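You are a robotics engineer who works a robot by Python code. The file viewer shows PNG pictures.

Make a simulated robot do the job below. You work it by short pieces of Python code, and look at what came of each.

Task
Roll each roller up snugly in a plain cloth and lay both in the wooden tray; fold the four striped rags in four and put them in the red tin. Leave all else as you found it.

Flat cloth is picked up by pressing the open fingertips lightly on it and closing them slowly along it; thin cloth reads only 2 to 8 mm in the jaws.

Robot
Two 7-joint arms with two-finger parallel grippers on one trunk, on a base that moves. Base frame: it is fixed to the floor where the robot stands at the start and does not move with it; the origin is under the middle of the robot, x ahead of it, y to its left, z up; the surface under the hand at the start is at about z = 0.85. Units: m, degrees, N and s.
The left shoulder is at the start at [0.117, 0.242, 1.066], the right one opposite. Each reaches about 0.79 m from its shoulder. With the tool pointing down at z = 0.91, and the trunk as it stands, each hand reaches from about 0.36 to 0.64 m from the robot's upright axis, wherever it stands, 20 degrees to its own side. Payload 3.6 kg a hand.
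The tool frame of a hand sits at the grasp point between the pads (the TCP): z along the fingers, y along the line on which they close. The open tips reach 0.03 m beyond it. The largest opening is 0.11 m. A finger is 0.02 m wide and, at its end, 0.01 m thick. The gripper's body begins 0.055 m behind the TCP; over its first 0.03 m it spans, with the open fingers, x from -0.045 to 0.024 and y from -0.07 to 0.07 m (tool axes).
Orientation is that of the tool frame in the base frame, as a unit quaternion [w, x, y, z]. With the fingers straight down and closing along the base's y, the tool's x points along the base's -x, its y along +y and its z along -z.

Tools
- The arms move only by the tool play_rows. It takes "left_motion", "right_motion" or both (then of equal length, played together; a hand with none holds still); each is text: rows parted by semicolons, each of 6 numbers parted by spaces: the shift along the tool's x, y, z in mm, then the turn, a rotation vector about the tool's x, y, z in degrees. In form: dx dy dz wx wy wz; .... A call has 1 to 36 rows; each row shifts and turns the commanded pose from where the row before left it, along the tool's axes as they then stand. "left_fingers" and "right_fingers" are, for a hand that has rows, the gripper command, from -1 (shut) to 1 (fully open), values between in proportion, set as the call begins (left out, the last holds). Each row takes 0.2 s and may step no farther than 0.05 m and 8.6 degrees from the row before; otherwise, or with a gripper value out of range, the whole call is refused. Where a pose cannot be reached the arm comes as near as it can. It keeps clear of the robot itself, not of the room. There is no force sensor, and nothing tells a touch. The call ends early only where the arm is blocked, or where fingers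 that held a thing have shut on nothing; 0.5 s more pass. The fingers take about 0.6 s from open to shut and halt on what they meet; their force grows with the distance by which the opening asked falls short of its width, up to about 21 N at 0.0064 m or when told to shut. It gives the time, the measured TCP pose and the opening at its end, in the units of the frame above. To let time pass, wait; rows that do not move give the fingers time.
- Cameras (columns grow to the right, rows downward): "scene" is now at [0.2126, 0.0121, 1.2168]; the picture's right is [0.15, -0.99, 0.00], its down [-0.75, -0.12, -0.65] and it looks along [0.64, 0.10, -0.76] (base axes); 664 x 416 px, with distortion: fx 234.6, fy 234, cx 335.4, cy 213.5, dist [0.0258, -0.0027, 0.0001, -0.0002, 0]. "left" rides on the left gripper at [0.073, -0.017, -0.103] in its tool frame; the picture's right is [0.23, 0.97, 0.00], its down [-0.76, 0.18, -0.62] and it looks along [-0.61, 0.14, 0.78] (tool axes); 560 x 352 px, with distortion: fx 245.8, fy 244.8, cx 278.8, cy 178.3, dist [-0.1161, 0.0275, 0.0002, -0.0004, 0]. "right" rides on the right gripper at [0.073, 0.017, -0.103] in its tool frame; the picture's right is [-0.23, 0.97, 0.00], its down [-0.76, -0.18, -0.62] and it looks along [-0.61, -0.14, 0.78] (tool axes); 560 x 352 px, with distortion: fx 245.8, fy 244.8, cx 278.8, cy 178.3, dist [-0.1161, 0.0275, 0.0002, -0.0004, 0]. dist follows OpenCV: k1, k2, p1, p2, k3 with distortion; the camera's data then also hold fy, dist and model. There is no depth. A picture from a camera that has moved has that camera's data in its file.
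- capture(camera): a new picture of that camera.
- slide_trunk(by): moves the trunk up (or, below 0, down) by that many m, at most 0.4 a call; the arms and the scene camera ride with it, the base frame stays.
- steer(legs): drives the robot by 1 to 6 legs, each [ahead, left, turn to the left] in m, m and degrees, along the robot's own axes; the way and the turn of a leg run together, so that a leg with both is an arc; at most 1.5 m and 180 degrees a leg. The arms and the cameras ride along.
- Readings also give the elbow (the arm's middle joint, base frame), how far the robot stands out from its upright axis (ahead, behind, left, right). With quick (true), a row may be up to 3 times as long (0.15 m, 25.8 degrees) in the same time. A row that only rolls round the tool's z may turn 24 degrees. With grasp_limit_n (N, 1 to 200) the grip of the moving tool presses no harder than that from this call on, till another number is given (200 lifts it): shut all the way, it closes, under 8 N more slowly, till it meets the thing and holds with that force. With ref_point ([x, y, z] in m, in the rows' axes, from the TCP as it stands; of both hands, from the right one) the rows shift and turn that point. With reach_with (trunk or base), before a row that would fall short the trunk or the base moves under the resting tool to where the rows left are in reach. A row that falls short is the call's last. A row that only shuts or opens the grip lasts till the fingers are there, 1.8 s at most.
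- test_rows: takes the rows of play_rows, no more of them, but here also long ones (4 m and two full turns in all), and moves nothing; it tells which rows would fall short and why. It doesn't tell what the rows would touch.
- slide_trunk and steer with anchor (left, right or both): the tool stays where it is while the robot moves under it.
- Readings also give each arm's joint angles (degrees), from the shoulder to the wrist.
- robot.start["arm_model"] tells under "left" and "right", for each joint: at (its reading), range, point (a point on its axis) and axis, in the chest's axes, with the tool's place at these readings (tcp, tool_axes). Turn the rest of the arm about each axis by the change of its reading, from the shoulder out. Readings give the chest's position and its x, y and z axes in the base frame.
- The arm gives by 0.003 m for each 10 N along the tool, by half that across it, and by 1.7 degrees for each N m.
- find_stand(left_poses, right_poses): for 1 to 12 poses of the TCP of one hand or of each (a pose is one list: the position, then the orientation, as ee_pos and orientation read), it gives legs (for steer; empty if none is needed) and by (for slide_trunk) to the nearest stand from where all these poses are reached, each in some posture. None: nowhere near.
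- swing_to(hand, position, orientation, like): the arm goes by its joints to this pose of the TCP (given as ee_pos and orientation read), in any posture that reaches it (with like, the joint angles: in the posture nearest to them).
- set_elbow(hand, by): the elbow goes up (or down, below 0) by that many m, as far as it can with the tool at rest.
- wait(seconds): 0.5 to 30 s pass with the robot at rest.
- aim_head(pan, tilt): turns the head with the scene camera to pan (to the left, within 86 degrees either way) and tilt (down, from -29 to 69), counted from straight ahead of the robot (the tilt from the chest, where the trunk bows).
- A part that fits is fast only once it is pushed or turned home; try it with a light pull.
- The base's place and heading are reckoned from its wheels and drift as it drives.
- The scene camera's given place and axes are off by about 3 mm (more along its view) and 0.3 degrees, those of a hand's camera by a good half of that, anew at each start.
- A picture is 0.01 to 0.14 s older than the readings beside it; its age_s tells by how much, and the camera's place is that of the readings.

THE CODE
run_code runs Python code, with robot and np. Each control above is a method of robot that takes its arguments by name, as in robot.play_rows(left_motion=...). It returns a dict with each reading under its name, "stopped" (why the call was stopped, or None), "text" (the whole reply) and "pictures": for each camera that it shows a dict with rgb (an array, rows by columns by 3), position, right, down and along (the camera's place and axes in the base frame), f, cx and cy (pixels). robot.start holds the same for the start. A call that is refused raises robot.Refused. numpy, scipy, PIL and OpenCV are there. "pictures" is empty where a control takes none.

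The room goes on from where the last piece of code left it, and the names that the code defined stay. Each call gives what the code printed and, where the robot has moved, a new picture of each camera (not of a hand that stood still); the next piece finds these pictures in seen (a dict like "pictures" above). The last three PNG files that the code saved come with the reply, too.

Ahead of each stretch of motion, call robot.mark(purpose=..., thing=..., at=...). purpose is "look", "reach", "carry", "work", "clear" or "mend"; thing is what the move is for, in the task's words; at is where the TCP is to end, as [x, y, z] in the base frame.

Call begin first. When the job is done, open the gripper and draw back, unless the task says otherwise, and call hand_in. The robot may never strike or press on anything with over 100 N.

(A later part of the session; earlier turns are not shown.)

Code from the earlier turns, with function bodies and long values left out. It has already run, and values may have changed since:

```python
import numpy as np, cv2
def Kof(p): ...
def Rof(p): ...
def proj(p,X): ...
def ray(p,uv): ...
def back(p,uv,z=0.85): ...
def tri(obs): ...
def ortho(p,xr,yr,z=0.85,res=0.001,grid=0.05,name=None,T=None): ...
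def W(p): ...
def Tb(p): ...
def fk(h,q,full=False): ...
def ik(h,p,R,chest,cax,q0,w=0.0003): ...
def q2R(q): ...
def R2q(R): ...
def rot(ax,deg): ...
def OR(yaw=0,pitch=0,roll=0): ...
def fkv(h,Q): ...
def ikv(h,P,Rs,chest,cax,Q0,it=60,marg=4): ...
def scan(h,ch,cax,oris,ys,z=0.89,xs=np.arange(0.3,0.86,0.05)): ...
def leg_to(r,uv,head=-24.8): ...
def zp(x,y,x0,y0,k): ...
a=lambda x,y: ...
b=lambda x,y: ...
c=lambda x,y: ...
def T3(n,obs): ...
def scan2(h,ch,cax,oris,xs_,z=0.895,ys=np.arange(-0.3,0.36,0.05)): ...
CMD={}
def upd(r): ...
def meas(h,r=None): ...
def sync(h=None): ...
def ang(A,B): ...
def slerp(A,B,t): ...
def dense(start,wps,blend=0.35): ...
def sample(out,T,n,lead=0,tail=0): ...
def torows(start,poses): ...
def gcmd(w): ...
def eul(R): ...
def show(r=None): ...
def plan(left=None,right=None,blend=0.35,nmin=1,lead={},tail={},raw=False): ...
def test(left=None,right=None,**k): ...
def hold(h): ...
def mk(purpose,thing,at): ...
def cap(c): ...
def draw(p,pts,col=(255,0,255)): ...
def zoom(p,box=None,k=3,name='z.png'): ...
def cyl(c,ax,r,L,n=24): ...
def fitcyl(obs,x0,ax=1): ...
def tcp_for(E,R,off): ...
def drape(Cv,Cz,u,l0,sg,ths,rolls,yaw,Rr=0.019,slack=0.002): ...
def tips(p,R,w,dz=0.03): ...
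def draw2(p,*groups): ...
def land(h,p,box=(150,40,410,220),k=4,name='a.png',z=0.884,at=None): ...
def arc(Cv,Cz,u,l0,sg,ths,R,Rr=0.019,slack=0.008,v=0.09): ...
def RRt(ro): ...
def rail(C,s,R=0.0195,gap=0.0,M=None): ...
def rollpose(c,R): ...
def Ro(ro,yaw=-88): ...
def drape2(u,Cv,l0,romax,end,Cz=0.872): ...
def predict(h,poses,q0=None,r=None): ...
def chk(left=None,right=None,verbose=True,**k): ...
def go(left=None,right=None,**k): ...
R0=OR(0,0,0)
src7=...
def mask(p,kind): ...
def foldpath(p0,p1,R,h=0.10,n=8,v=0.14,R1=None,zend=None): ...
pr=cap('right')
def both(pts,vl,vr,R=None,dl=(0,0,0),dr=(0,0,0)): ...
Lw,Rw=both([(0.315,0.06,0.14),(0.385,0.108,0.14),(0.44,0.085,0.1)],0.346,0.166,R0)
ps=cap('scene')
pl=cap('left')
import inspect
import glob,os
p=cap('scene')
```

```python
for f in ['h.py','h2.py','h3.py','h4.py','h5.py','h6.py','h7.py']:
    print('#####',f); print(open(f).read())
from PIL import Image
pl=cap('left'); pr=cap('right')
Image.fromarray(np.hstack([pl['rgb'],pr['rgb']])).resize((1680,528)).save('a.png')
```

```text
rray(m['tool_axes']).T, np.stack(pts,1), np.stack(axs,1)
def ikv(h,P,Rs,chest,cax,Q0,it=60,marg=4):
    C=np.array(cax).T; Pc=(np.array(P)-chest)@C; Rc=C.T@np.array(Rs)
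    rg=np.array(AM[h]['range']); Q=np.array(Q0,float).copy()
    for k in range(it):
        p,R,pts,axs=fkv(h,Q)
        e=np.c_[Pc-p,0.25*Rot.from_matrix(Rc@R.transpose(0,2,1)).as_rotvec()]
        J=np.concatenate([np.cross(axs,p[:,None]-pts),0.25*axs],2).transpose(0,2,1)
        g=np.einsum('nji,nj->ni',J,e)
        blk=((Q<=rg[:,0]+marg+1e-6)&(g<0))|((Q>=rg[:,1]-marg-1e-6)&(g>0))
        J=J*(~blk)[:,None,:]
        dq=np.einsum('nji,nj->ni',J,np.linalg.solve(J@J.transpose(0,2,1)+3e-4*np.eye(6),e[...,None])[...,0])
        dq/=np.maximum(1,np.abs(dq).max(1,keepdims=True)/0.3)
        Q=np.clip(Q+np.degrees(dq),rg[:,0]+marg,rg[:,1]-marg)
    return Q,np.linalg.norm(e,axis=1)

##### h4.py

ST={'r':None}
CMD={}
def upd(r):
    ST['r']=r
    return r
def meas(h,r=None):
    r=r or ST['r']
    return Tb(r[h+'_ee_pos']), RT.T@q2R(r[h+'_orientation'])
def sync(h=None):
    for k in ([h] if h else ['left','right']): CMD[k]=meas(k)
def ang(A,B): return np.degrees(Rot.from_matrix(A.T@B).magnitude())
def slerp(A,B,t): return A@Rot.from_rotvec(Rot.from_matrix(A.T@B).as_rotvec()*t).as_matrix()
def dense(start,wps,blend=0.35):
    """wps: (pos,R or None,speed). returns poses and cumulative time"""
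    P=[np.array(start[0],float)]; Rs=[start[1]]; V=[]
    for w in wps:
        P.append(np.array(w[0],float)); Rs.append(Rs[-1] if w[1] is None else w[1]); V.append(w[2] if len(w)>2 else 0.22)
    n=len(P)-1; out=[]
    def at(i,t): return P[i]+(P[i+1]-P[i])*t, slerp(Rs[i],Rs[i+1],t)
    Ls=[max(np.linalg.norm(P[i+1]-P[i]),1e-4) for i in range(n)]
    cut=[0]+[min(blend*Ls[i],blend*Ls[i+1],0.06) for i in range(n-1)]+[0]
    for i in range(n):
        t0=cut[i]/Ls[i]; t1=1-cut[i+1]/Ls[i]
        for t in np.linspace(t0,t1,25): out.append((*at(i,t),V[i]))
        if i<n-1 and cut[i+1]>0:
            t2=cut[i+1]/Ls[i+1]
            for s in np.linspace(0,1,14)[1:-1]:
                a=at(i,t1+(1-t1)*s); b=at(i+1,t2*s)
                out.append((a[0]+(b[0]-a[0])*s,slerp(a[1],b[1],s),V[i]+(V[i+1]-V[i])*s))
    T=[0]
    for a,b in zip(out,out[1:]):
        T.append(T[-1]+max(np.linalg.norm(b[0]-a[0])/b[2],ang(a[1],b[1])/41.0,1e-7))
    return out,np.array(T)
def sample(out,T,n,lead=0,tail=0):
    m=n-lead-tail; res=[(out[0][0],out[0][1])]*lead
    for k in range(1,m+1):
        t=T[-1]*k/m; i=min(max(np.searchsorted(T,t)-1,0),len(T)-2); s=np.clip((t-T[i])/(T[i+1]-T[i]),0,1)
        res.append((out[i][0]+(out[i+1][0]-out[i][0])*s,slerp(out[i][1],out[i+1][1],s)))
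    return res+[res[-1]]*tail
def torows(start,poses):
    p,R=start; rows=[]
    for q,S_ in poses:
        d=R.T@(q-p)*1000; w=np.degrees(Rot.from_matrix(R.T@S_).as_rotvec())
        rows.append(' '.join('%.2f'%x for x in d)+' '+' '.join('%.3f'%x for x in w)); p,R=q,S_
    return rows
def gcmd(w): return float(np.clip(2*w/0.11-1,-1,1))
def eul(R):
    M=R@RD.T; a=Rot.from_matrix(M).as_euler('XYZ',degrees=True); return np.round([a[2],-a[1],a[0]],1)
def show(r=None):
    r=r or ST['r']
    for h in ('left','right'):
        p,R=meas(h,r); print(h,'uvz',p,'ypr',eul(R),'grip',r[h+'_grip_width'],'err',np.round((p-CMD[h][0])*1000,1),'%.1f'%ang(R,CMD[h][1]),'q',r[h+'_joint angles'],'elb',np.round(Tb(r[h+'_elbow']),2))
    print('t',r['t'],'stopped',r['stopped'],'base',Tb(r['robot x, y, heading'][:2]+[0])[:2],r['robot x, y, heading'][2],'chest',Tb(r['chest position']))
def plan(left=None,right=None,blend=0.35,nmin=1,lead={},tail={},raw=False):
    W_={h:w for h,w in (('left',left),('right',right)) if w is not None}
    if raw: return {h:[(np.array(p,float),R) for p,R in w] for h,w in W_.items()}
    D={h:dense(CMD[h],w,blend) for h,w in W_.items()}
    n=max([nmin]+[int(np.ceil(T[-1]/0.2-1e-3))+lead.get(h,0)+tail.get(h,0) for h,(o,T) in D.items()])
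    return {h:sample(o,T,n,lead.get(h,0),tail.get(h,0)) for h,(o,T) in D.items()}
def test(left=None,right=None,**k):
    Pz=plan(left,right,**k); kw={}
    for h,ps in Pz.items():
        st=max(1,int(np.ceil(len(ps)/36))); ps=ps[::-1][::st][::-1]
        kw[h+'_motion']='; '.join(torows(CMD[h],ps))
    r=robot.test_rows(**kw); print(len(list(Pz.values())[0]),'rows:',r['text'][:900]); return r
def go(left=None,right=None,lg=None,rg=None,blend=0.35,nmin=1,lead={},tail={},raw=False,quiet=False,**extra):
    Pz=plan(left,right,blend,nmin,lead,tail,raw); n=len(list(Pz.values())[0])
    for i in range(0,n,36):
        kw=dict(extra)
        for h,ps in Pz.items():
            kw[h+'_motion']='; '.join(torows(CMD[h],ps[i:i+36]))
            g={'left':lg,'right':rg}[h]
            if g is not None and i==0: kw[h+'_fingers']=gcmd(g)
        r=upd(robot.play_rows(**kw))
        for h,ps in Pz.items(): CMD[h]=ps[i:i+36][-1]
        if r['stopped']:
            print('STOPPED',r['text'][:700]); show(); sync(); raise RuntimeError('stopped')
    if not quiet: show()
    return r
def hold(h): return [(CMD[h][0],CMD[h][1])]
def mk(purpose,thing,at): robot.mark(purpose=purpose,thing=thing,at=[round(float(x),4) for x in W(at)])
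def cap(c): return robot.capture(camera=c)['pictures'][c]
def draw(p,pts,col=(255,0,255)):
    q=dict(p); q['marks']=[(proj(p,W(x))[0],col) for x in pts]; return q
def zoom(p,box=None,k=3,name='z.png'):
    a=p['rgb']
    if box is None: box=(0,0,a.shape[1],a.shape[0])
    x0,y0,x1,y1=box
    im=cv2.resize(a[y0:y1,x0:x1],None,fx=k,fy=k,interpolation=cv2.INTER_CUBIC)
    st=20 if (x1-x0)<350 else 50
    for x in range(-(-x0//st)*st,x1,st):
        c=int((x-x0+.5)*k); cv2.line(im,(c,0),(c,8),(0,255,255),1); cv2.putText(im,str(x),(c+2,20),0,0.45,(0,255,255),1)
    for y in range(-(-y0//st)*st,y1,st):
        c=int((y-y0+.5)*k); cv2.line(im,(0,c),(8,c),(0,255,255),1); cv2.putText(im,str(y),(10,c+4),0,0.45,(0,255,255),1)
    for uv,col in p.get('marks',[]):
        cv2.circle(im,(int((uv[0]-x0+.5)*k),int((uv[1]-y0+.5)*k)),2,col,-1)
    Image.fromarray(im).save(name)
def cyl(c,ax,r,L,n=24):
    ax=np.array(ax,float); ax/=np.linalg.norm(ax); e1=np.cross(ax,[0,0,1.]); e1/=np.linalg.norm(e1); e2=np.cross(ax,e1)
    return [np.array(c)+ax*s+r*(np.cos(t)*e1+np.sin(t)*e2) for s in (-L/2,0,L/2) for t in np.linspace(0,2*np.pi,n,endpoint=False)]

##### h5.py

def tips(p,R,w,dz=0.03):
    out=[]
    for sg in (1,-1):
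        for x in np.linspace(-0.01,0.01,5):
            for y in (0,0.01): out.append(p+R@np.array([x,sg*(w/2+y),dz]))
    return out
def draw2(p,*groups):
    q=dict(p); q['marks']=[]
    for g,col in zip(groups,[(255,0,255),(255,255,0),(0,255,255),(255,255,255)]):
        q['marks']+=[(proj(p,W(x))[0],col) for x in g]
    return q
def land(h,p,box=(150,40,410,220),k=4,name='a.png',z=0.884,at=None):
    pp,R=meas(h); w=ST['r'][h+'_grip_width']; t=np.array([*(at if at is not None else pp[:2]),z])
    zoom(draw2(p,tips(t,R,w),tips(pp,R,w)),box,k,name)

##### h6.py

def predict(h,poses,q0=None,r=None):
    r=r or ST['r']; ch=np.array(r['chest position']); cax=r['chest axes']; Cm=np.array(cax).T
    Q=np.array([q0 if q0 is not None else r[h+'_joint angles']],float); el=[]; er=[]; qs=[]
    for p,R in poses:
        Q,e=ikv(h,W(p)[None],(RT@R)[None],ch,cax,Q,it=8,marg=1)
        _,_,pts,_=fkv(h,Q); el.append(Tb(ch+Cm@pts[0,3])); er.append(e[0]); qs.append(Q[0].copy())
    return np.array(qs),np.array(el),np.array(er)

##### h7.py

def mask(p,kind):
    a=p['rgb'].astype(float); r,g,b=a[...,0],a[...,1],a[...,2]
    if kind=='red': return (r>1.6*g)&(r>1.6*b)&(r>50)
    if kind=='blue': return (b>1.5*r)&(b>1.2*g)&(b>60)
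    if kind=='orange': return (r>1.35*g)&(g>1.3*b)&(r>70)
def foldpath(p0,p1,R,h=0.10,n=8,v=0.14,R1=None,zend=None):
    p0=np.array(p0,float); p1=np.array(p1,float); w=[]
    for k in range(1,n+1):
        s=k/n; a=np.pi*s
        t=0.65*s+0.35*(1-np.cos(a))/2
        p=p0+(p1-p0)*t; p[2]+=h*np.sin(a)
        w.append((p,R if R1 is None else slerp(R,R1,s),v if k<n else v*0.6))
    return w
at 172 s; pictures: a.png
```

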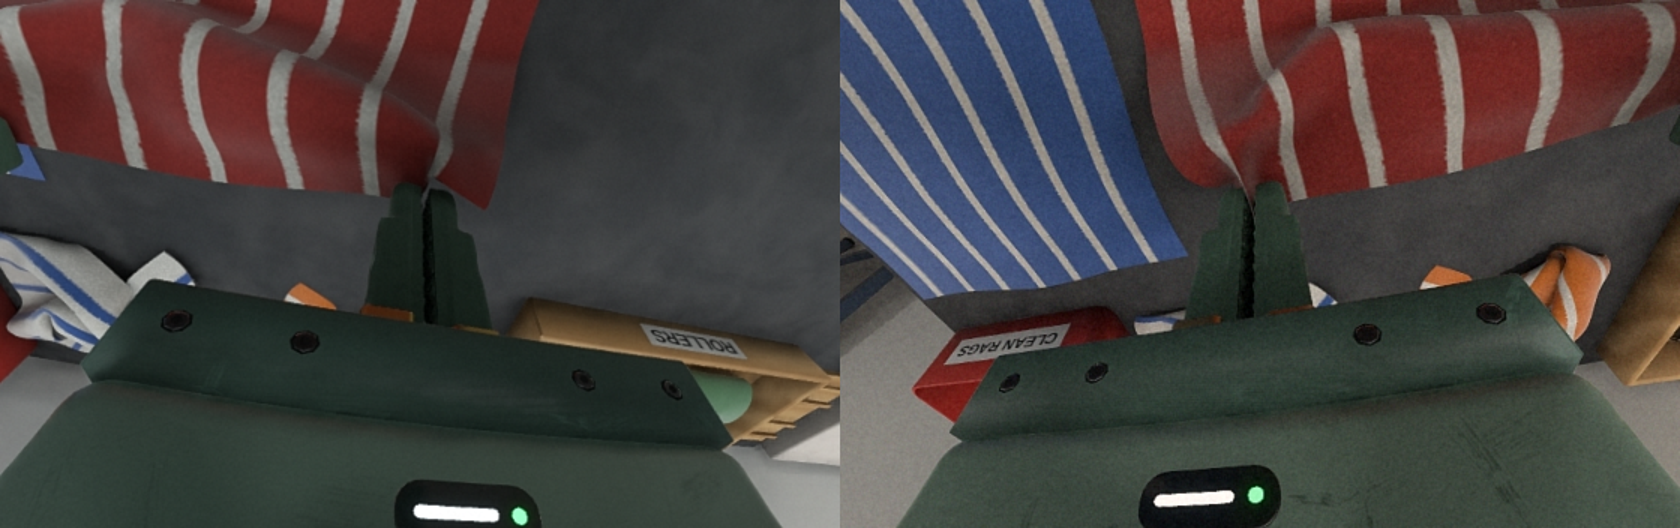

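```python
def both2(pts,vl,vr,yaw=0):
    L=[];Rr=[]
    for u,h,pit,s in pts:
        R=OR(yaw,pit,0)
        for lst,v,z0 in ((L,vl,0.884),(Rr,vr,0.885)):
            E=np.array([u,v,z0-0.03+h+0.01*abs(np.sin(np.radians(pit)))])
            lst.append((E-R@np.array([0,0,0.03]),R,s))
    return L,Rr
for pit in (15,25,35,45):
    Lw,Rw=both2([(0.395,0.075,pit*0.4,0.14),(0.322,0.012,pit,0.12),(0.288,0.006,pit,0.08)],0.346,0.166)
    print(pit); chk(Lw,Rw); test(Lw,Rw)
```

```text
15
left 8 rows; elbow min z 1.196 end [0.27 0.6  1.2 ] ik err 0.0000 margins [35. 50. 31.  3. 26. 71. 37.] q end [ 135.   27. -116.  141.  107.  -80.  135.]
right 8 rows; elbow min z 1.154 end [ 0.3  -0.1   1.15] ik err 0.0000 margins [42. 47. 42.  6. 38. 64. 35.] q end [ 124.   25. -104.  138. -126.   95.  -95.]
8 rows: every row is in reach
25
left 9 rows; elbow min z 1.196 end [0.28 0.57 1.21] ik err 0.0149 margins [33. 44. 29.  1. 28. 71. 25.] q end [ 137.   21. -117.  143.   99.  -84.  147.]
right 9 rows; elbow min z 1.167 end [ 0.3  -0.08  1.17] ik err 0.0020 margins [41. 44. 39.  1. 27. 65. 36.] q end [ 126.   21. -108.  143. -137.   98.  -86.]
9 rows: left hand would fall short: row 8, 9 (row 8: joint 4 at its end (1 is at the shoulder); short by 0.005 m and 0.0 degrees; the last pose is in reach with the trunk moved by 0.05 m; with reach_with the robot looks for a place from which the rows are in reach)
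35
left 9 rows; elbow min z 1.198 end [0.28 0.53 1.22] ik err 0.0353 margins [32. 35. 27.  1. 30. 73. 12.] q end [ 138.   12. -119.  143.   95.  -90.  160.]
right 9 rows; elbow min z 1.178 end [ 0.3  -0.04  1.18] ik err 0.0205 margins [40. 35. 35.  1. 16. 60. 38.] q end [ 129.   12. -111.  143. -146.  104.  -79.]
9 rows: left hand would fall short: row 7, 8, 9 (row 7: joint 4 at its end (1 is at the shoulder); short by 0.018 m and 3.0 degrees; the last pose is in reach with the trunk moved by 0.1 m; with reach_with the robot looks for a place from which the rows are in reach)
right hand would fall short: row 8, 9 (row 8: joint 4 at its end (1 is at the shoulder); short by 0.014 m and 0.0 degrees; the last pose is in reach with the trunk moved by 0.05 m; with reach_with the robot looks for a place from which the rows are in reach)
45
left 9 rows; elbow min z 1.199 end [0.27 0.46 1.25] ik err 0.0513 margins [25. 23. 22.  1. 31. 65.  1.] q end [ 145.    0. -125.  143.   90.  -87.  171.]
right 9 rows; elbow min z 1.179 end [0.3  0.02 1.19] ik err 0.0330 margins [38. 25. 30.  1.  7. 51. 38.] q end [ 130.    2. -116.  143. -156.  113.  -71.]
9 rows: left hand would fall short: row 6, 7, 8, 9 (row 6: joint 4 at its end (1 is at the shoulder); short by 0.015 m and 4.0 degrees; the last pose is in reach with the trunk moved by 0.1 m; with reach_with the robot looks for a place from which the rows are in reach)
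right hand would fall short: row 7, 8, 9 (row 7: joint 4 at its end (1 is at the shoulder); short by 0.02 m and 4.0 degrees; the last pose is in reach with the trunk moved by 0.15 m; with reach_with the robot looks for a place from which the rows are in reach)
at 172 s; pictures: scene
```

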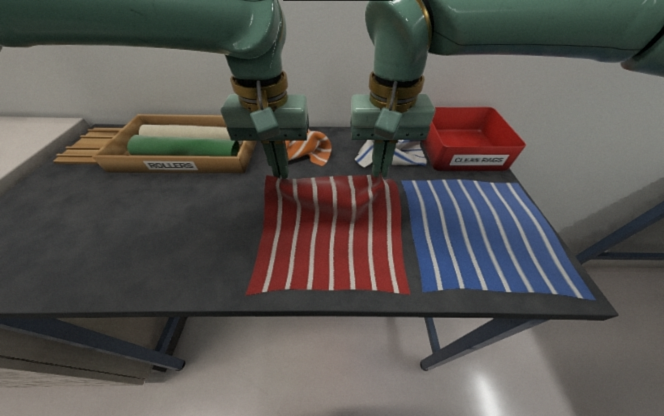

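```python
Lw,Rw=both2([(0.395,0.075,6,0.14),(0.322,0.012,15,0.12),(0.290,0.006,15,0.08)],0.348,0.164)
mk('work','red striped rag',Lw[-1][0])
go(Lw,Rw)
p=cap('scene'); pl=cap('left'); pr=cap('right')
zoom(p,(200,130,480,340),4,'a.png')
Image.fromarray(np.hstack([pl['rgb'],pr['rgb']])).resize((1680,528)).save('b.png')
```

```text
left uvz [0.2817 0.3482 0.892 ] ypr [-0.  15.   0.1] grip 0.0019 err [-0.5  0.2  0.4] 0.1 q [135.4, 27.5, -115.7, 140.8, 106.8, -80.6, 134.4] elb [0.27 0.61 1.2 ]
right uvz [0.282  0.1643 0.893 ] ypr [-0.2 14.9 -0.3] grip 0.0029 err [-0.3  0.3  0.4] 0.3 q [124.0, 25.4, -104.3, 137.6, -125.8, 94.9, -96.0] elb [ 0.3  -0.11  1.15]
t 174.1 stopped None base [-0.1     0.2445] -24.7 chest [-0.0045  0.243   1.0729]
at 174 s; pictures: scene, right, left, a.png, b.png
```

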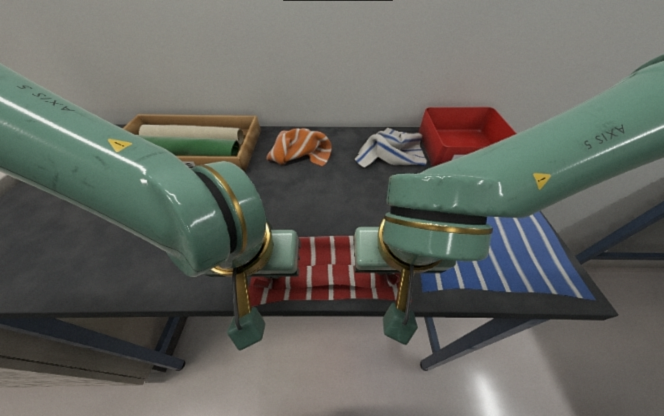

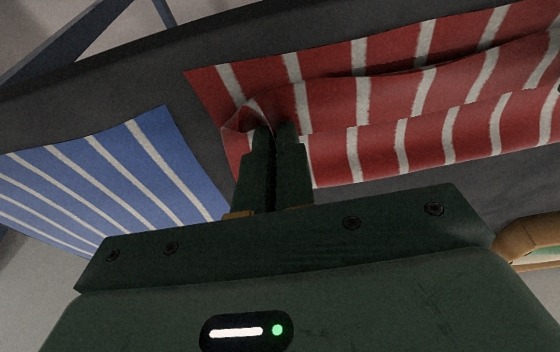

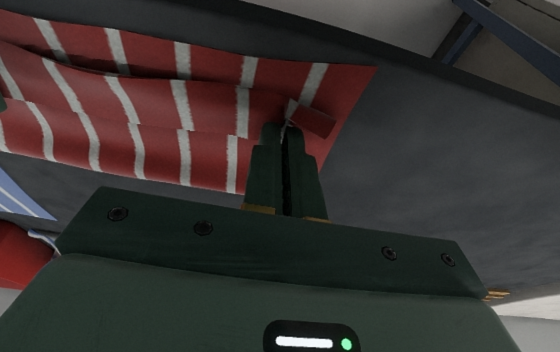

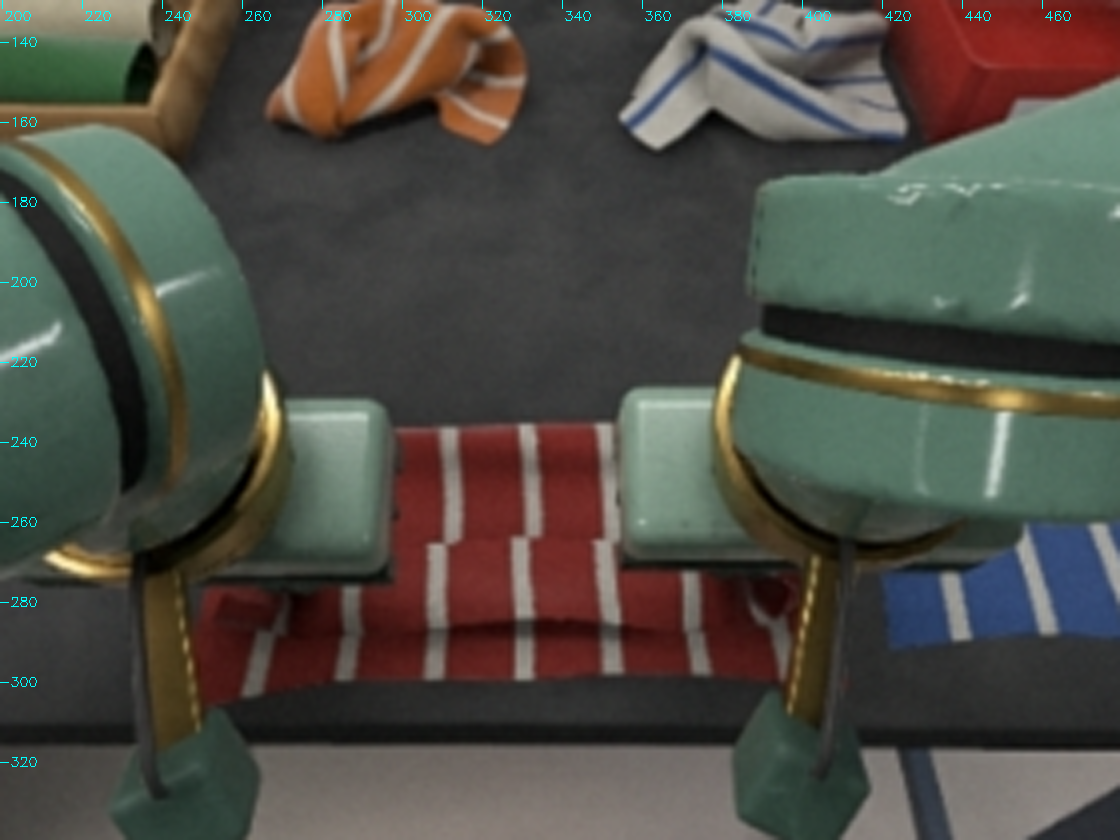

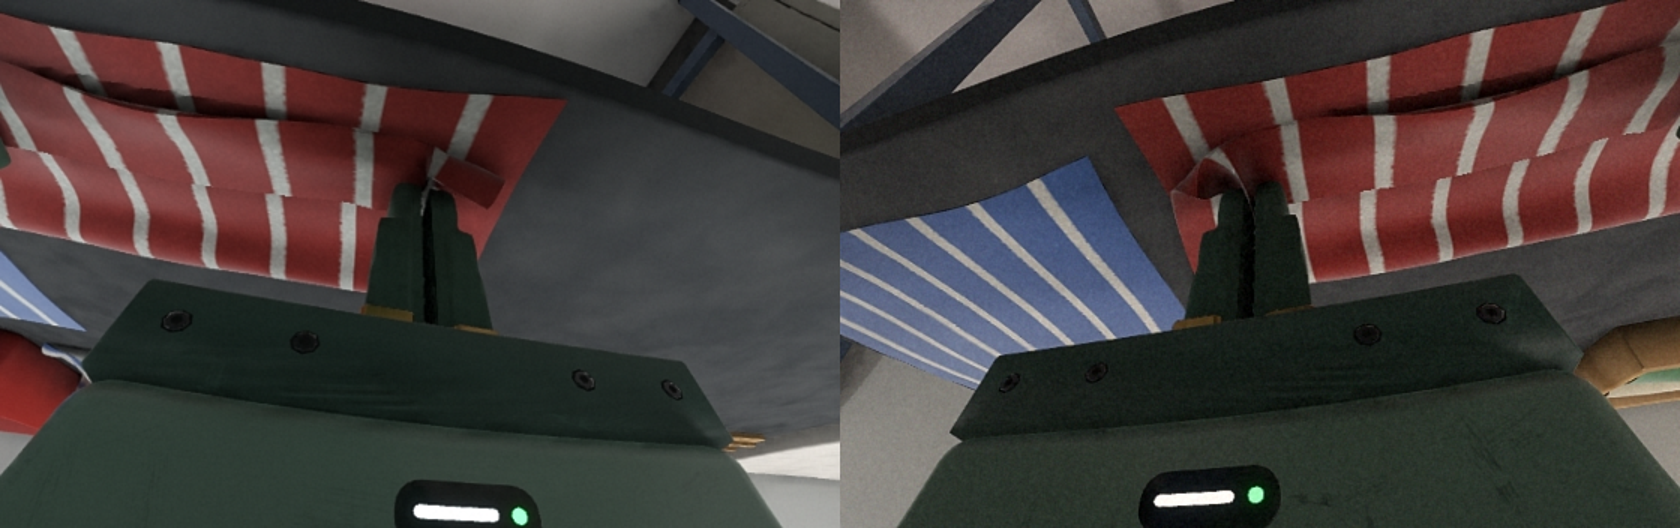

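```python
ortho(p,(0.20,0.42),(0.08,0.44),z=0.853,res=0.0004,T=W,name='a.png',grid=0.02)
ortho(pl,(0.20,0.42),(0.08,0.44),z=0.853,res=0.0004,T=W,name='b.png',grid=0.02)
ortho(pr,(0.20,0.42),(0.08,0.44),z=0.853,res=0.0004,T=W,name='c.png',grid=0.02)
```

```text
at 174 s; pictures: a.png, b.png, c.png
```

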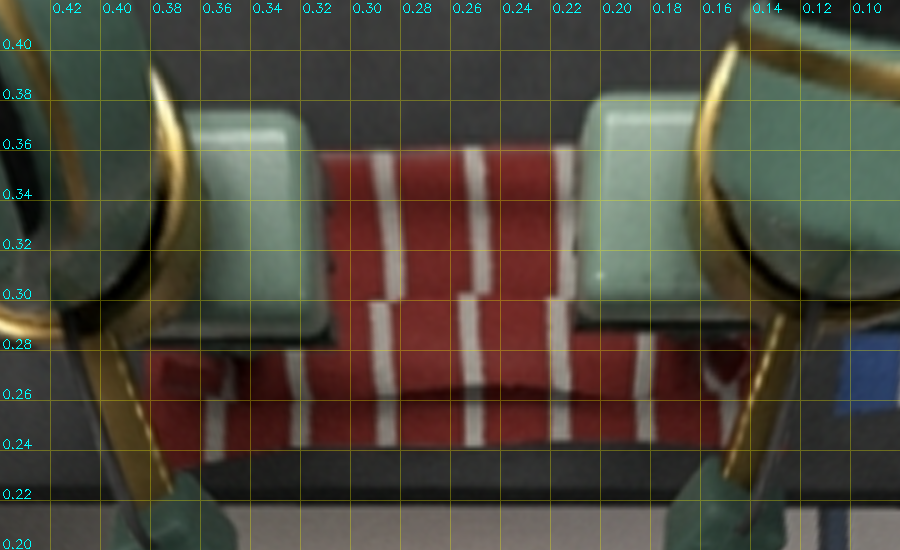

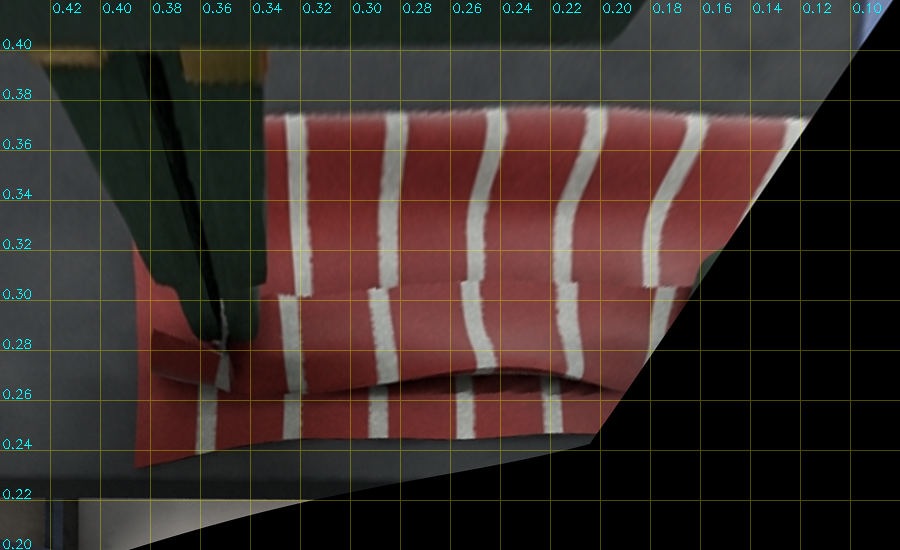

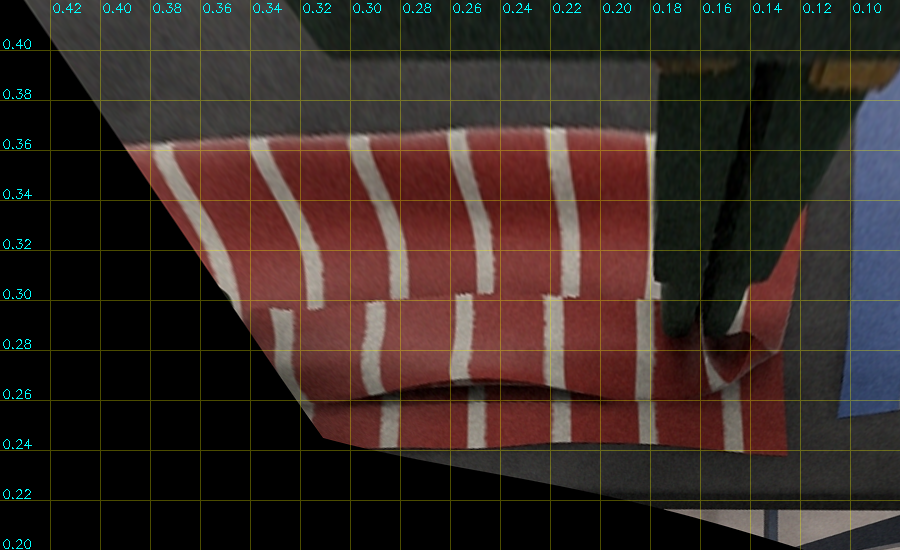

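```python
Lw=[(np.array([0.300,0.348,0.915]),OR(0,12,0),0.08),(np.array([0.36,0.39,1.0]),OR(0,0,0),0.2)]
Rw=[(np.array([0.300,0.164,0.915]),OR(0,12,0),0.08),(np.array([0.36,0.12,1.0]),OR(0,0,0),0.2)]
mk('clear','red striped rag',Lw[-1][0])
go(Lw,Rw,lg=0.024,rg=0.024,lead={'left':2,'right':2})
p=cap('scene'); pl=cap('left'); pr=cap('right')
ortho(p,(0.18,0.42),(0.08,0.44),z=0.853,res=0.0004,T=W,name='a.png',grid=0.02)
Image.fromarray(np.hstack([pl['rgb'],pr['rgb']])).resize((1680,528)).save('b.png')
```

```text
left uvz [0.3589 0.3893 1.0009] ypr [-0.3 -0.1 -0. ] grip 0.024 err [-1.1 -0.7  0.9] 0.3 q [143.1, 36.4, -111.5, 113.5, 148.0, -97.4, 98.5] elb [0.23 0.65 1.22]
right uvz [0.3593 0.1197 1.0006] ypr [-0.  -0.1  0.4] grip 0.024 err [-0.7 -0.3  0.6] 0.5 q [134.2, 34.7, -100.8, 112.0, -98.9, 104.9, -138.4] elb [ 0.26 -0.15  1.19]
t 176.2 stopped None base [-0.1001  0.2445] -24.7 chest [-0.0045  0.2429  1.0729]
at 176 s; pictures: scene, right, left, a.png, b.png
```

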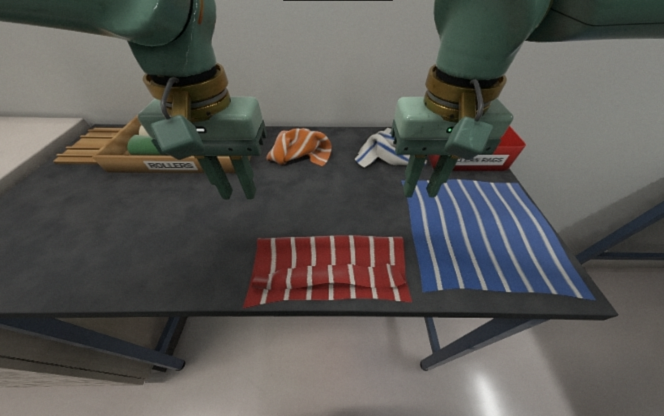

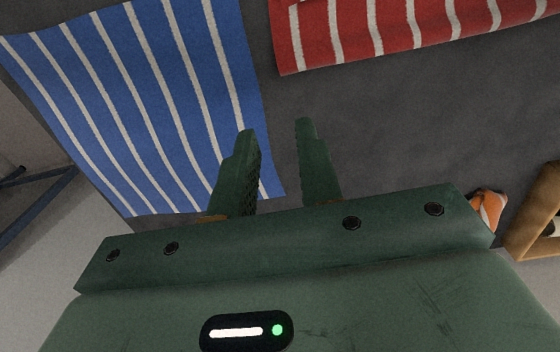

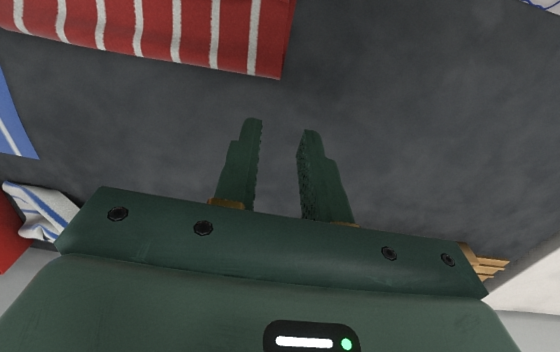

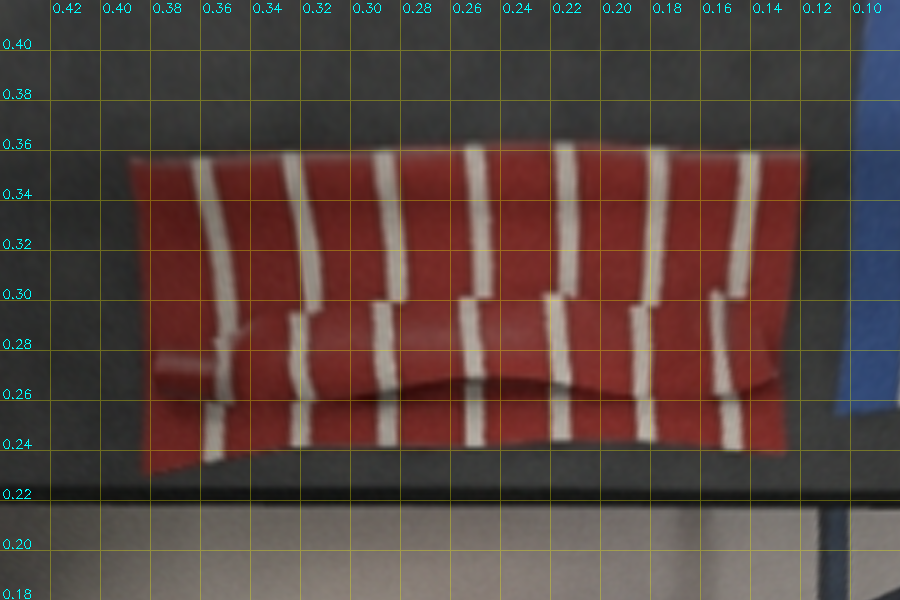

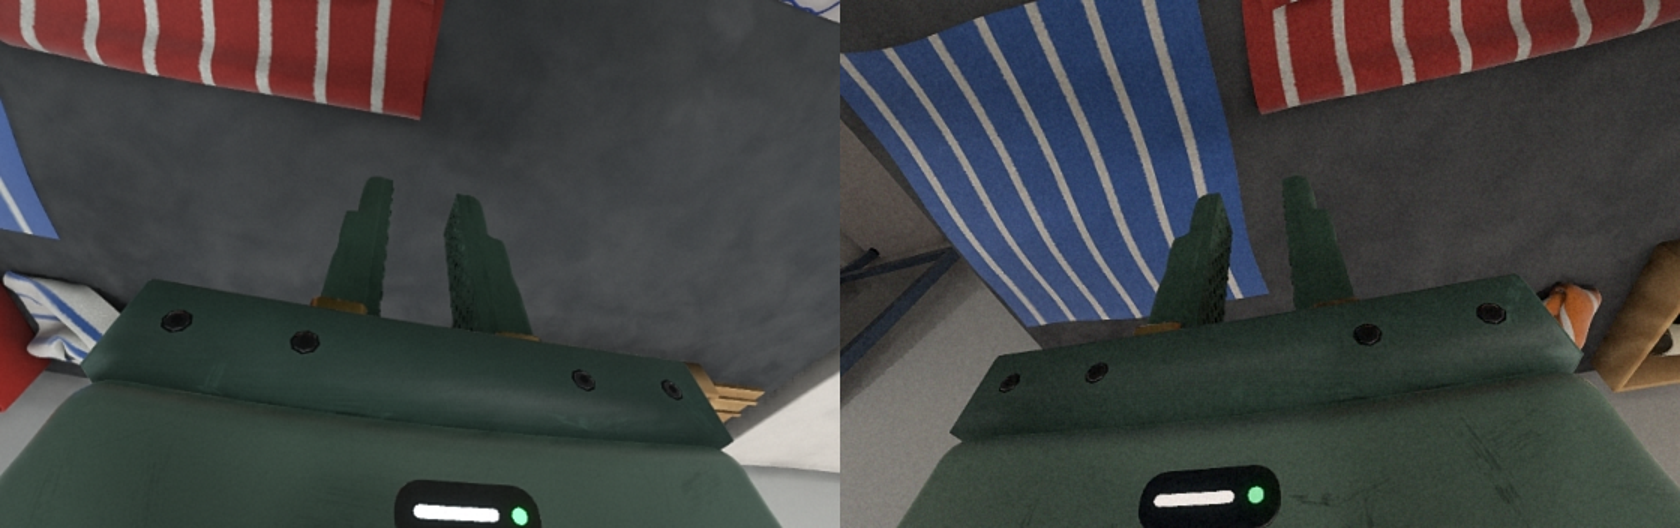

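```python
Lw,Rw=both2([(0.328,0.025,0,0.18),(0.322,0.0035,0,0.06),(0.300,0.003,-3,0.06),(0.236,0.002,-10,0.06)],0.339,0.171)
chk(Lw,Rw); test(Lw,Rw)
mk('mend','red striped rag',Lw[-1][0])
go(Lw,Rw,lg=0.05,rg=0.05,blend=0.2)
p=cap('scene'); pl=cap('left'); pr=cap('right')
ortho(p,(0.18,0.42),(0.08,0.44),z=0.853,res=0.0004,T=W,name='a.png',grid=0.02)
Image.fromarray(np.hstack([pl['rgb'],pr['rgb']])).resize((1680,528)).save('b.png')
```

```text
left 12 rows; elbow min z 1.179 end [0.28 0.61 1.18] ik err 0.0000 margins [30. 51. 32. 12. 22. 72. 57.] q end [ 131.   28. -114.  132.  133.  -78.  115.]
right 12 rows; elbow min z 1.123 end [ 0.3  -0.11  1.12] ik err 0.0000 margins [39. 49. 43. 15. 55. 63. 40.] q end [ 117.   27. -100.  129. -103.   94. -109.]
12 rows: every row is in reach
left uvz [0.2398 0.339  0.887 ] ypr [-0.2 -9.9  0.1] grip 0.0499 err [-1.4 -0.  -0.3] 0.3 q [131.6, 27.7, -114.2, 132.3, 133.1, -77.8, 115.0] elb [0.28 0.61 1.18]
right uvz [0.2407 0.1716 0.8885] ypr [-0.2 -9.7 -0. ] grip 0.0499 err [-0.5  0.6  0.2] 0.3 q [117.2, 26.7, -99.5, 129.5, -102.9, 93.8, -108.1] elb [ 0.3  -0.11  1.12]
t 179.1 stopped None base [-0.1001  0.2445] -24.7 chest [-0.0046  0.2432  1.073 ]
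at 179 s; pictures: scene, right, left, a.png, b.png
```

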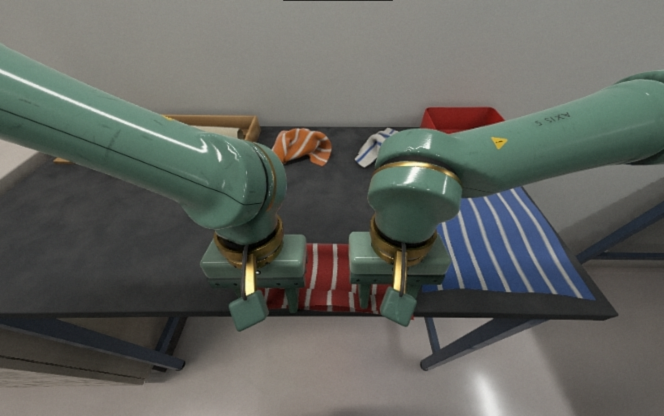

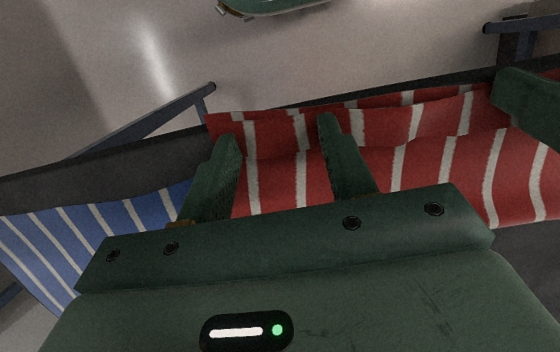

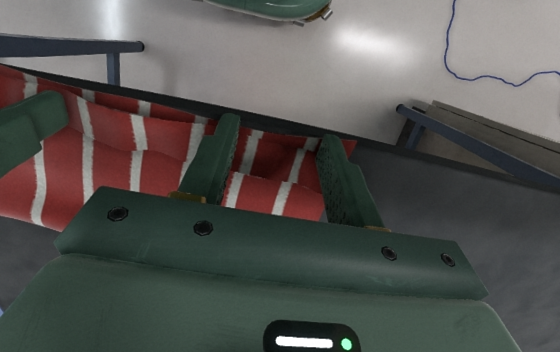

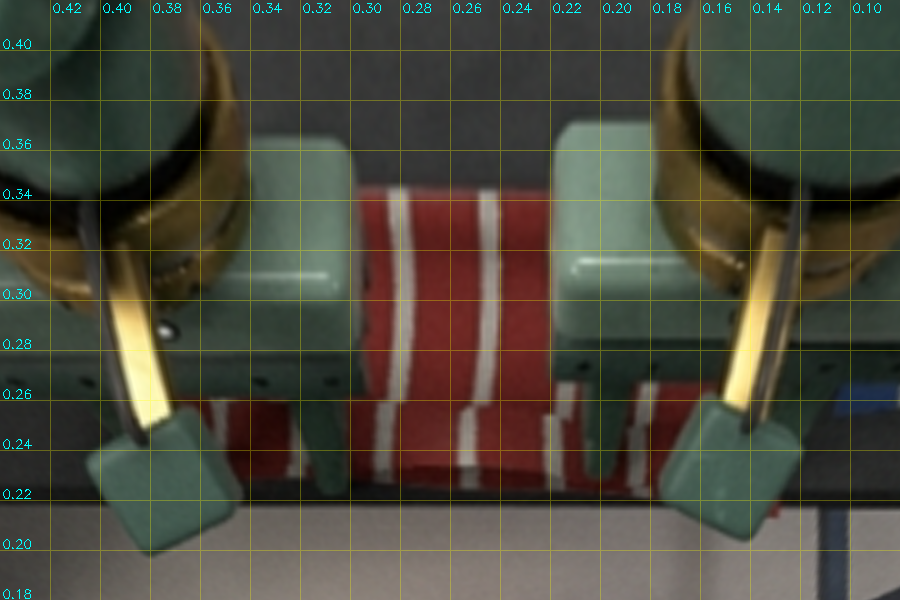

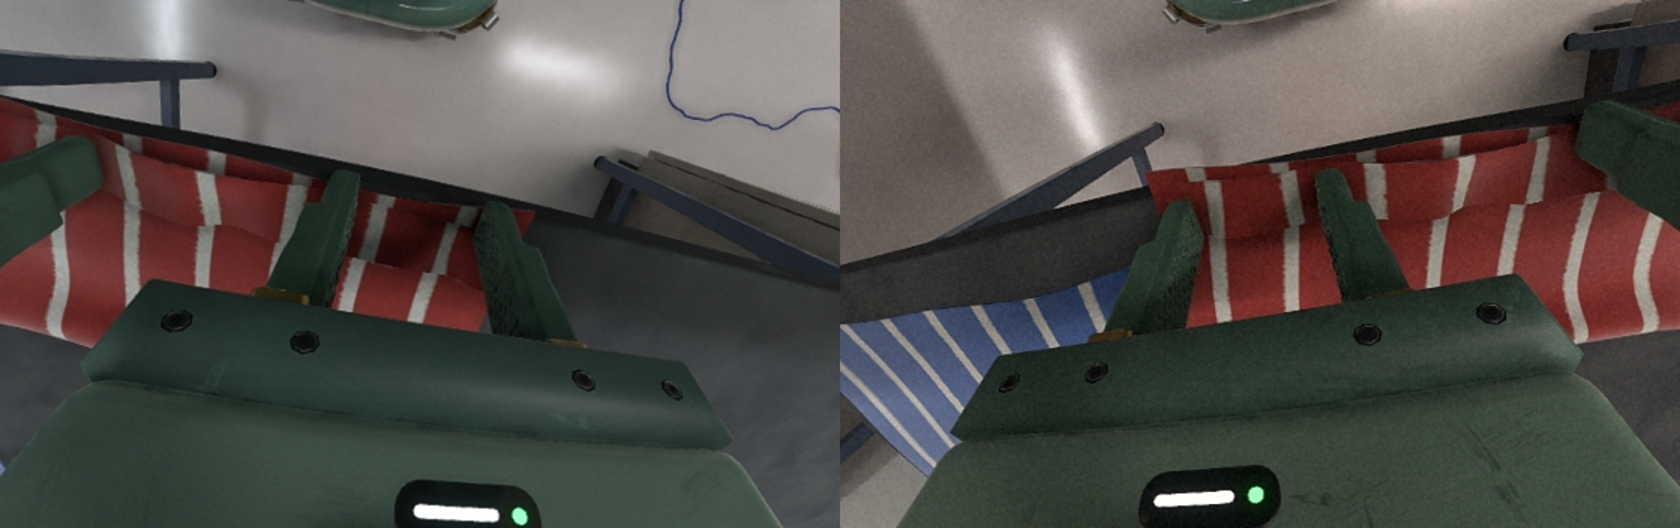

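```python
zoom(pl,(0,50,400,240),4,'a.png')
zoom(pr,(160,50,560,240),4,'b.png')
zoom(p,(240,220,420,330),8,'c.png')
```

```text
at 179 s; pictures: a.png, b.png, c.png
```

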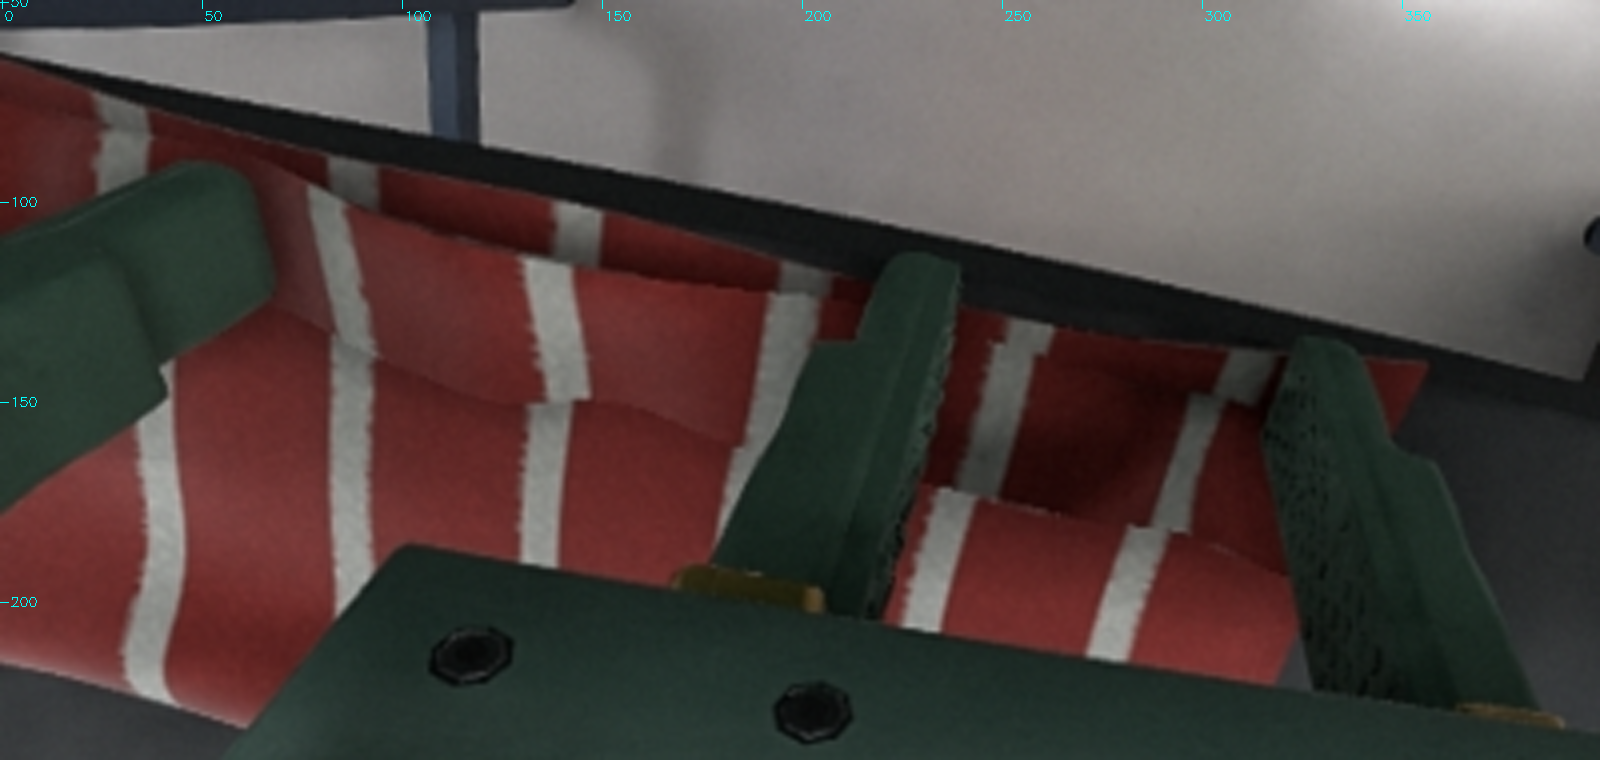

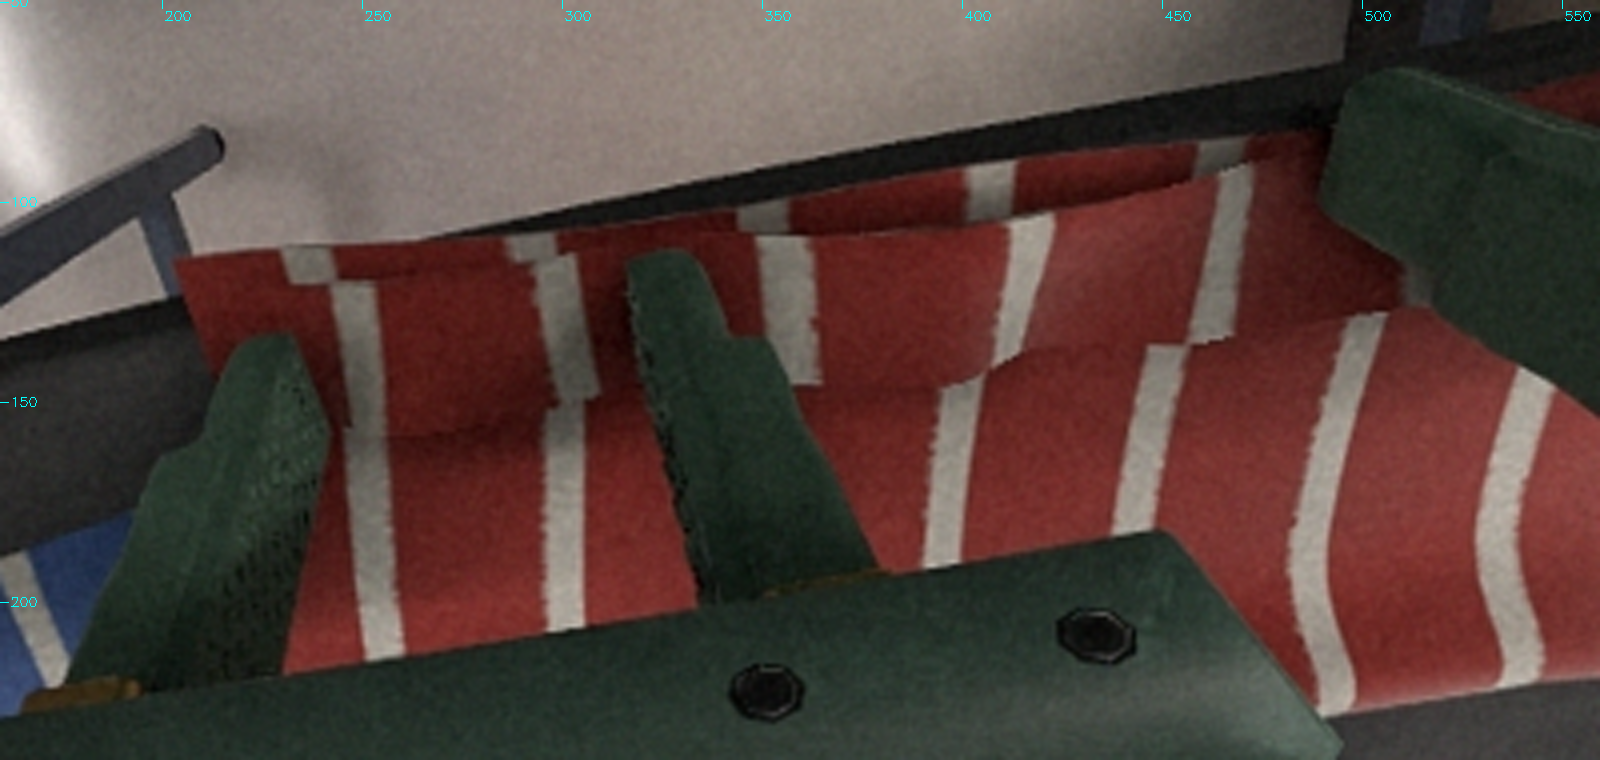

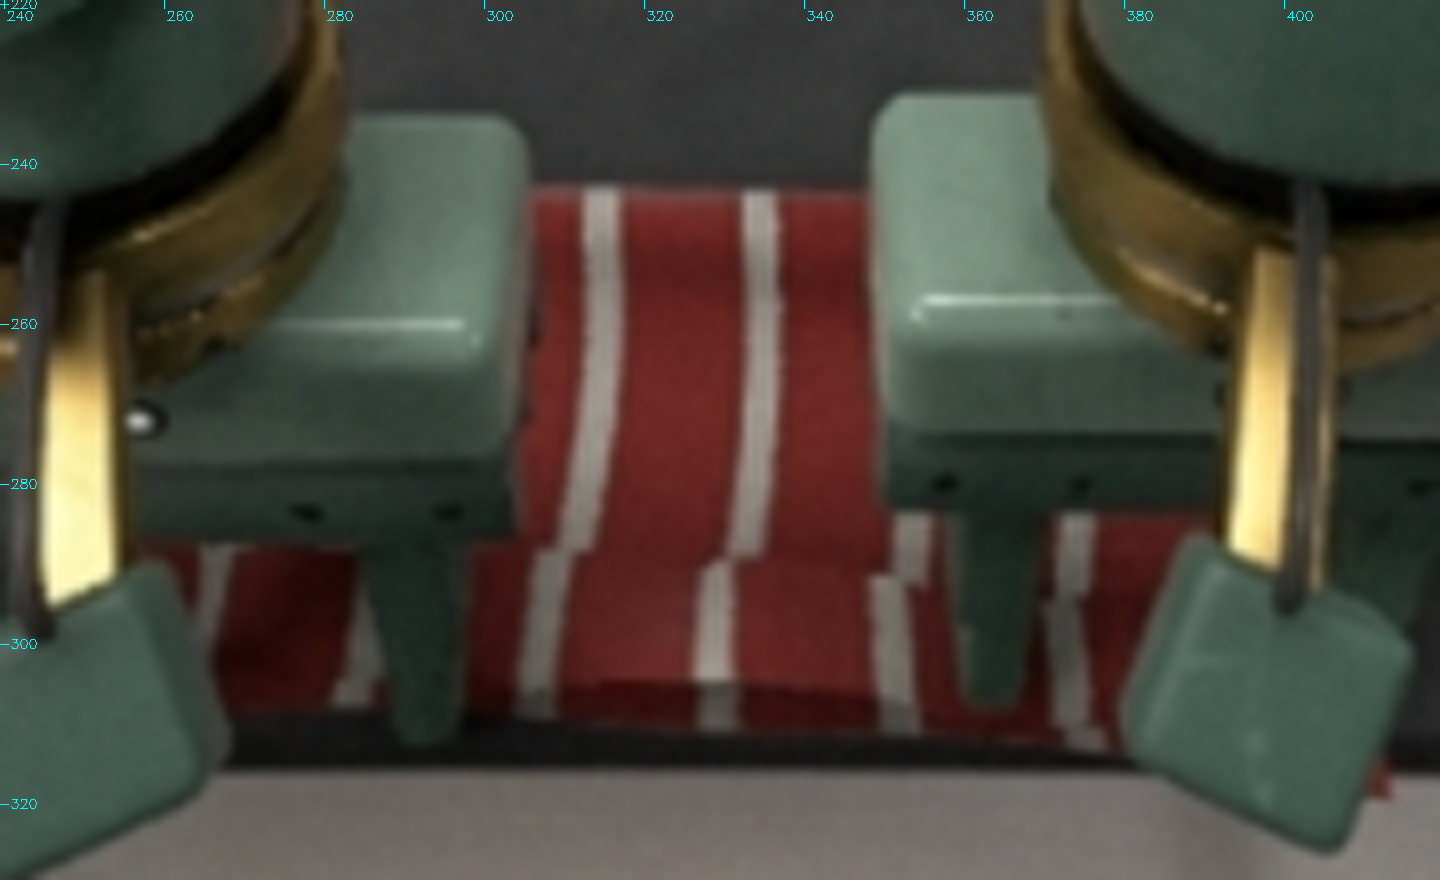

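```python
Lw,Rw=both2([(0.238,0.02,-8,0.08),(0.275,0.04,0,0.12)],0.346,0.164)
mk('mend','red striped rag',Lw[-1][0])
go(Lw,Rw)
p=cap('scene'); pl=cap('left'); pr=cap('right')
zoom(pl,(100,0,440,200),4,'a.png')
zoom(pr,(120,0,460,200),4,'b.png')
import time
```

```text
left uvz [0.2741 0.3456 0.9246] ypr [-0.2 -0.1 -0. ] grip 0.0499 err [-0.9 -0.4  0.6] 0.2 q [137.9, 30.3, -111.8, 131.9, 132.4, -82.0, 116.0] elb [0.26 0.62 1.21]
right uvz [0.275  0.1644 0.9254] ypr [-0.3 -0.2  0.1] grip 0.0499 err [-0.   0.4  0.4] 0.4 q [124.7, 28.6, -98.1, 129.2, -105.2, 96.3, -110.6] elb [ 0.29 -0.12  1.16]
t 180.4 stopped None base [-0.1     0.2445] -24.7 chest [-0.0041  0.2429  1.0714]
at 180 s; pictures: scene, right, left, a.png, b.png
```

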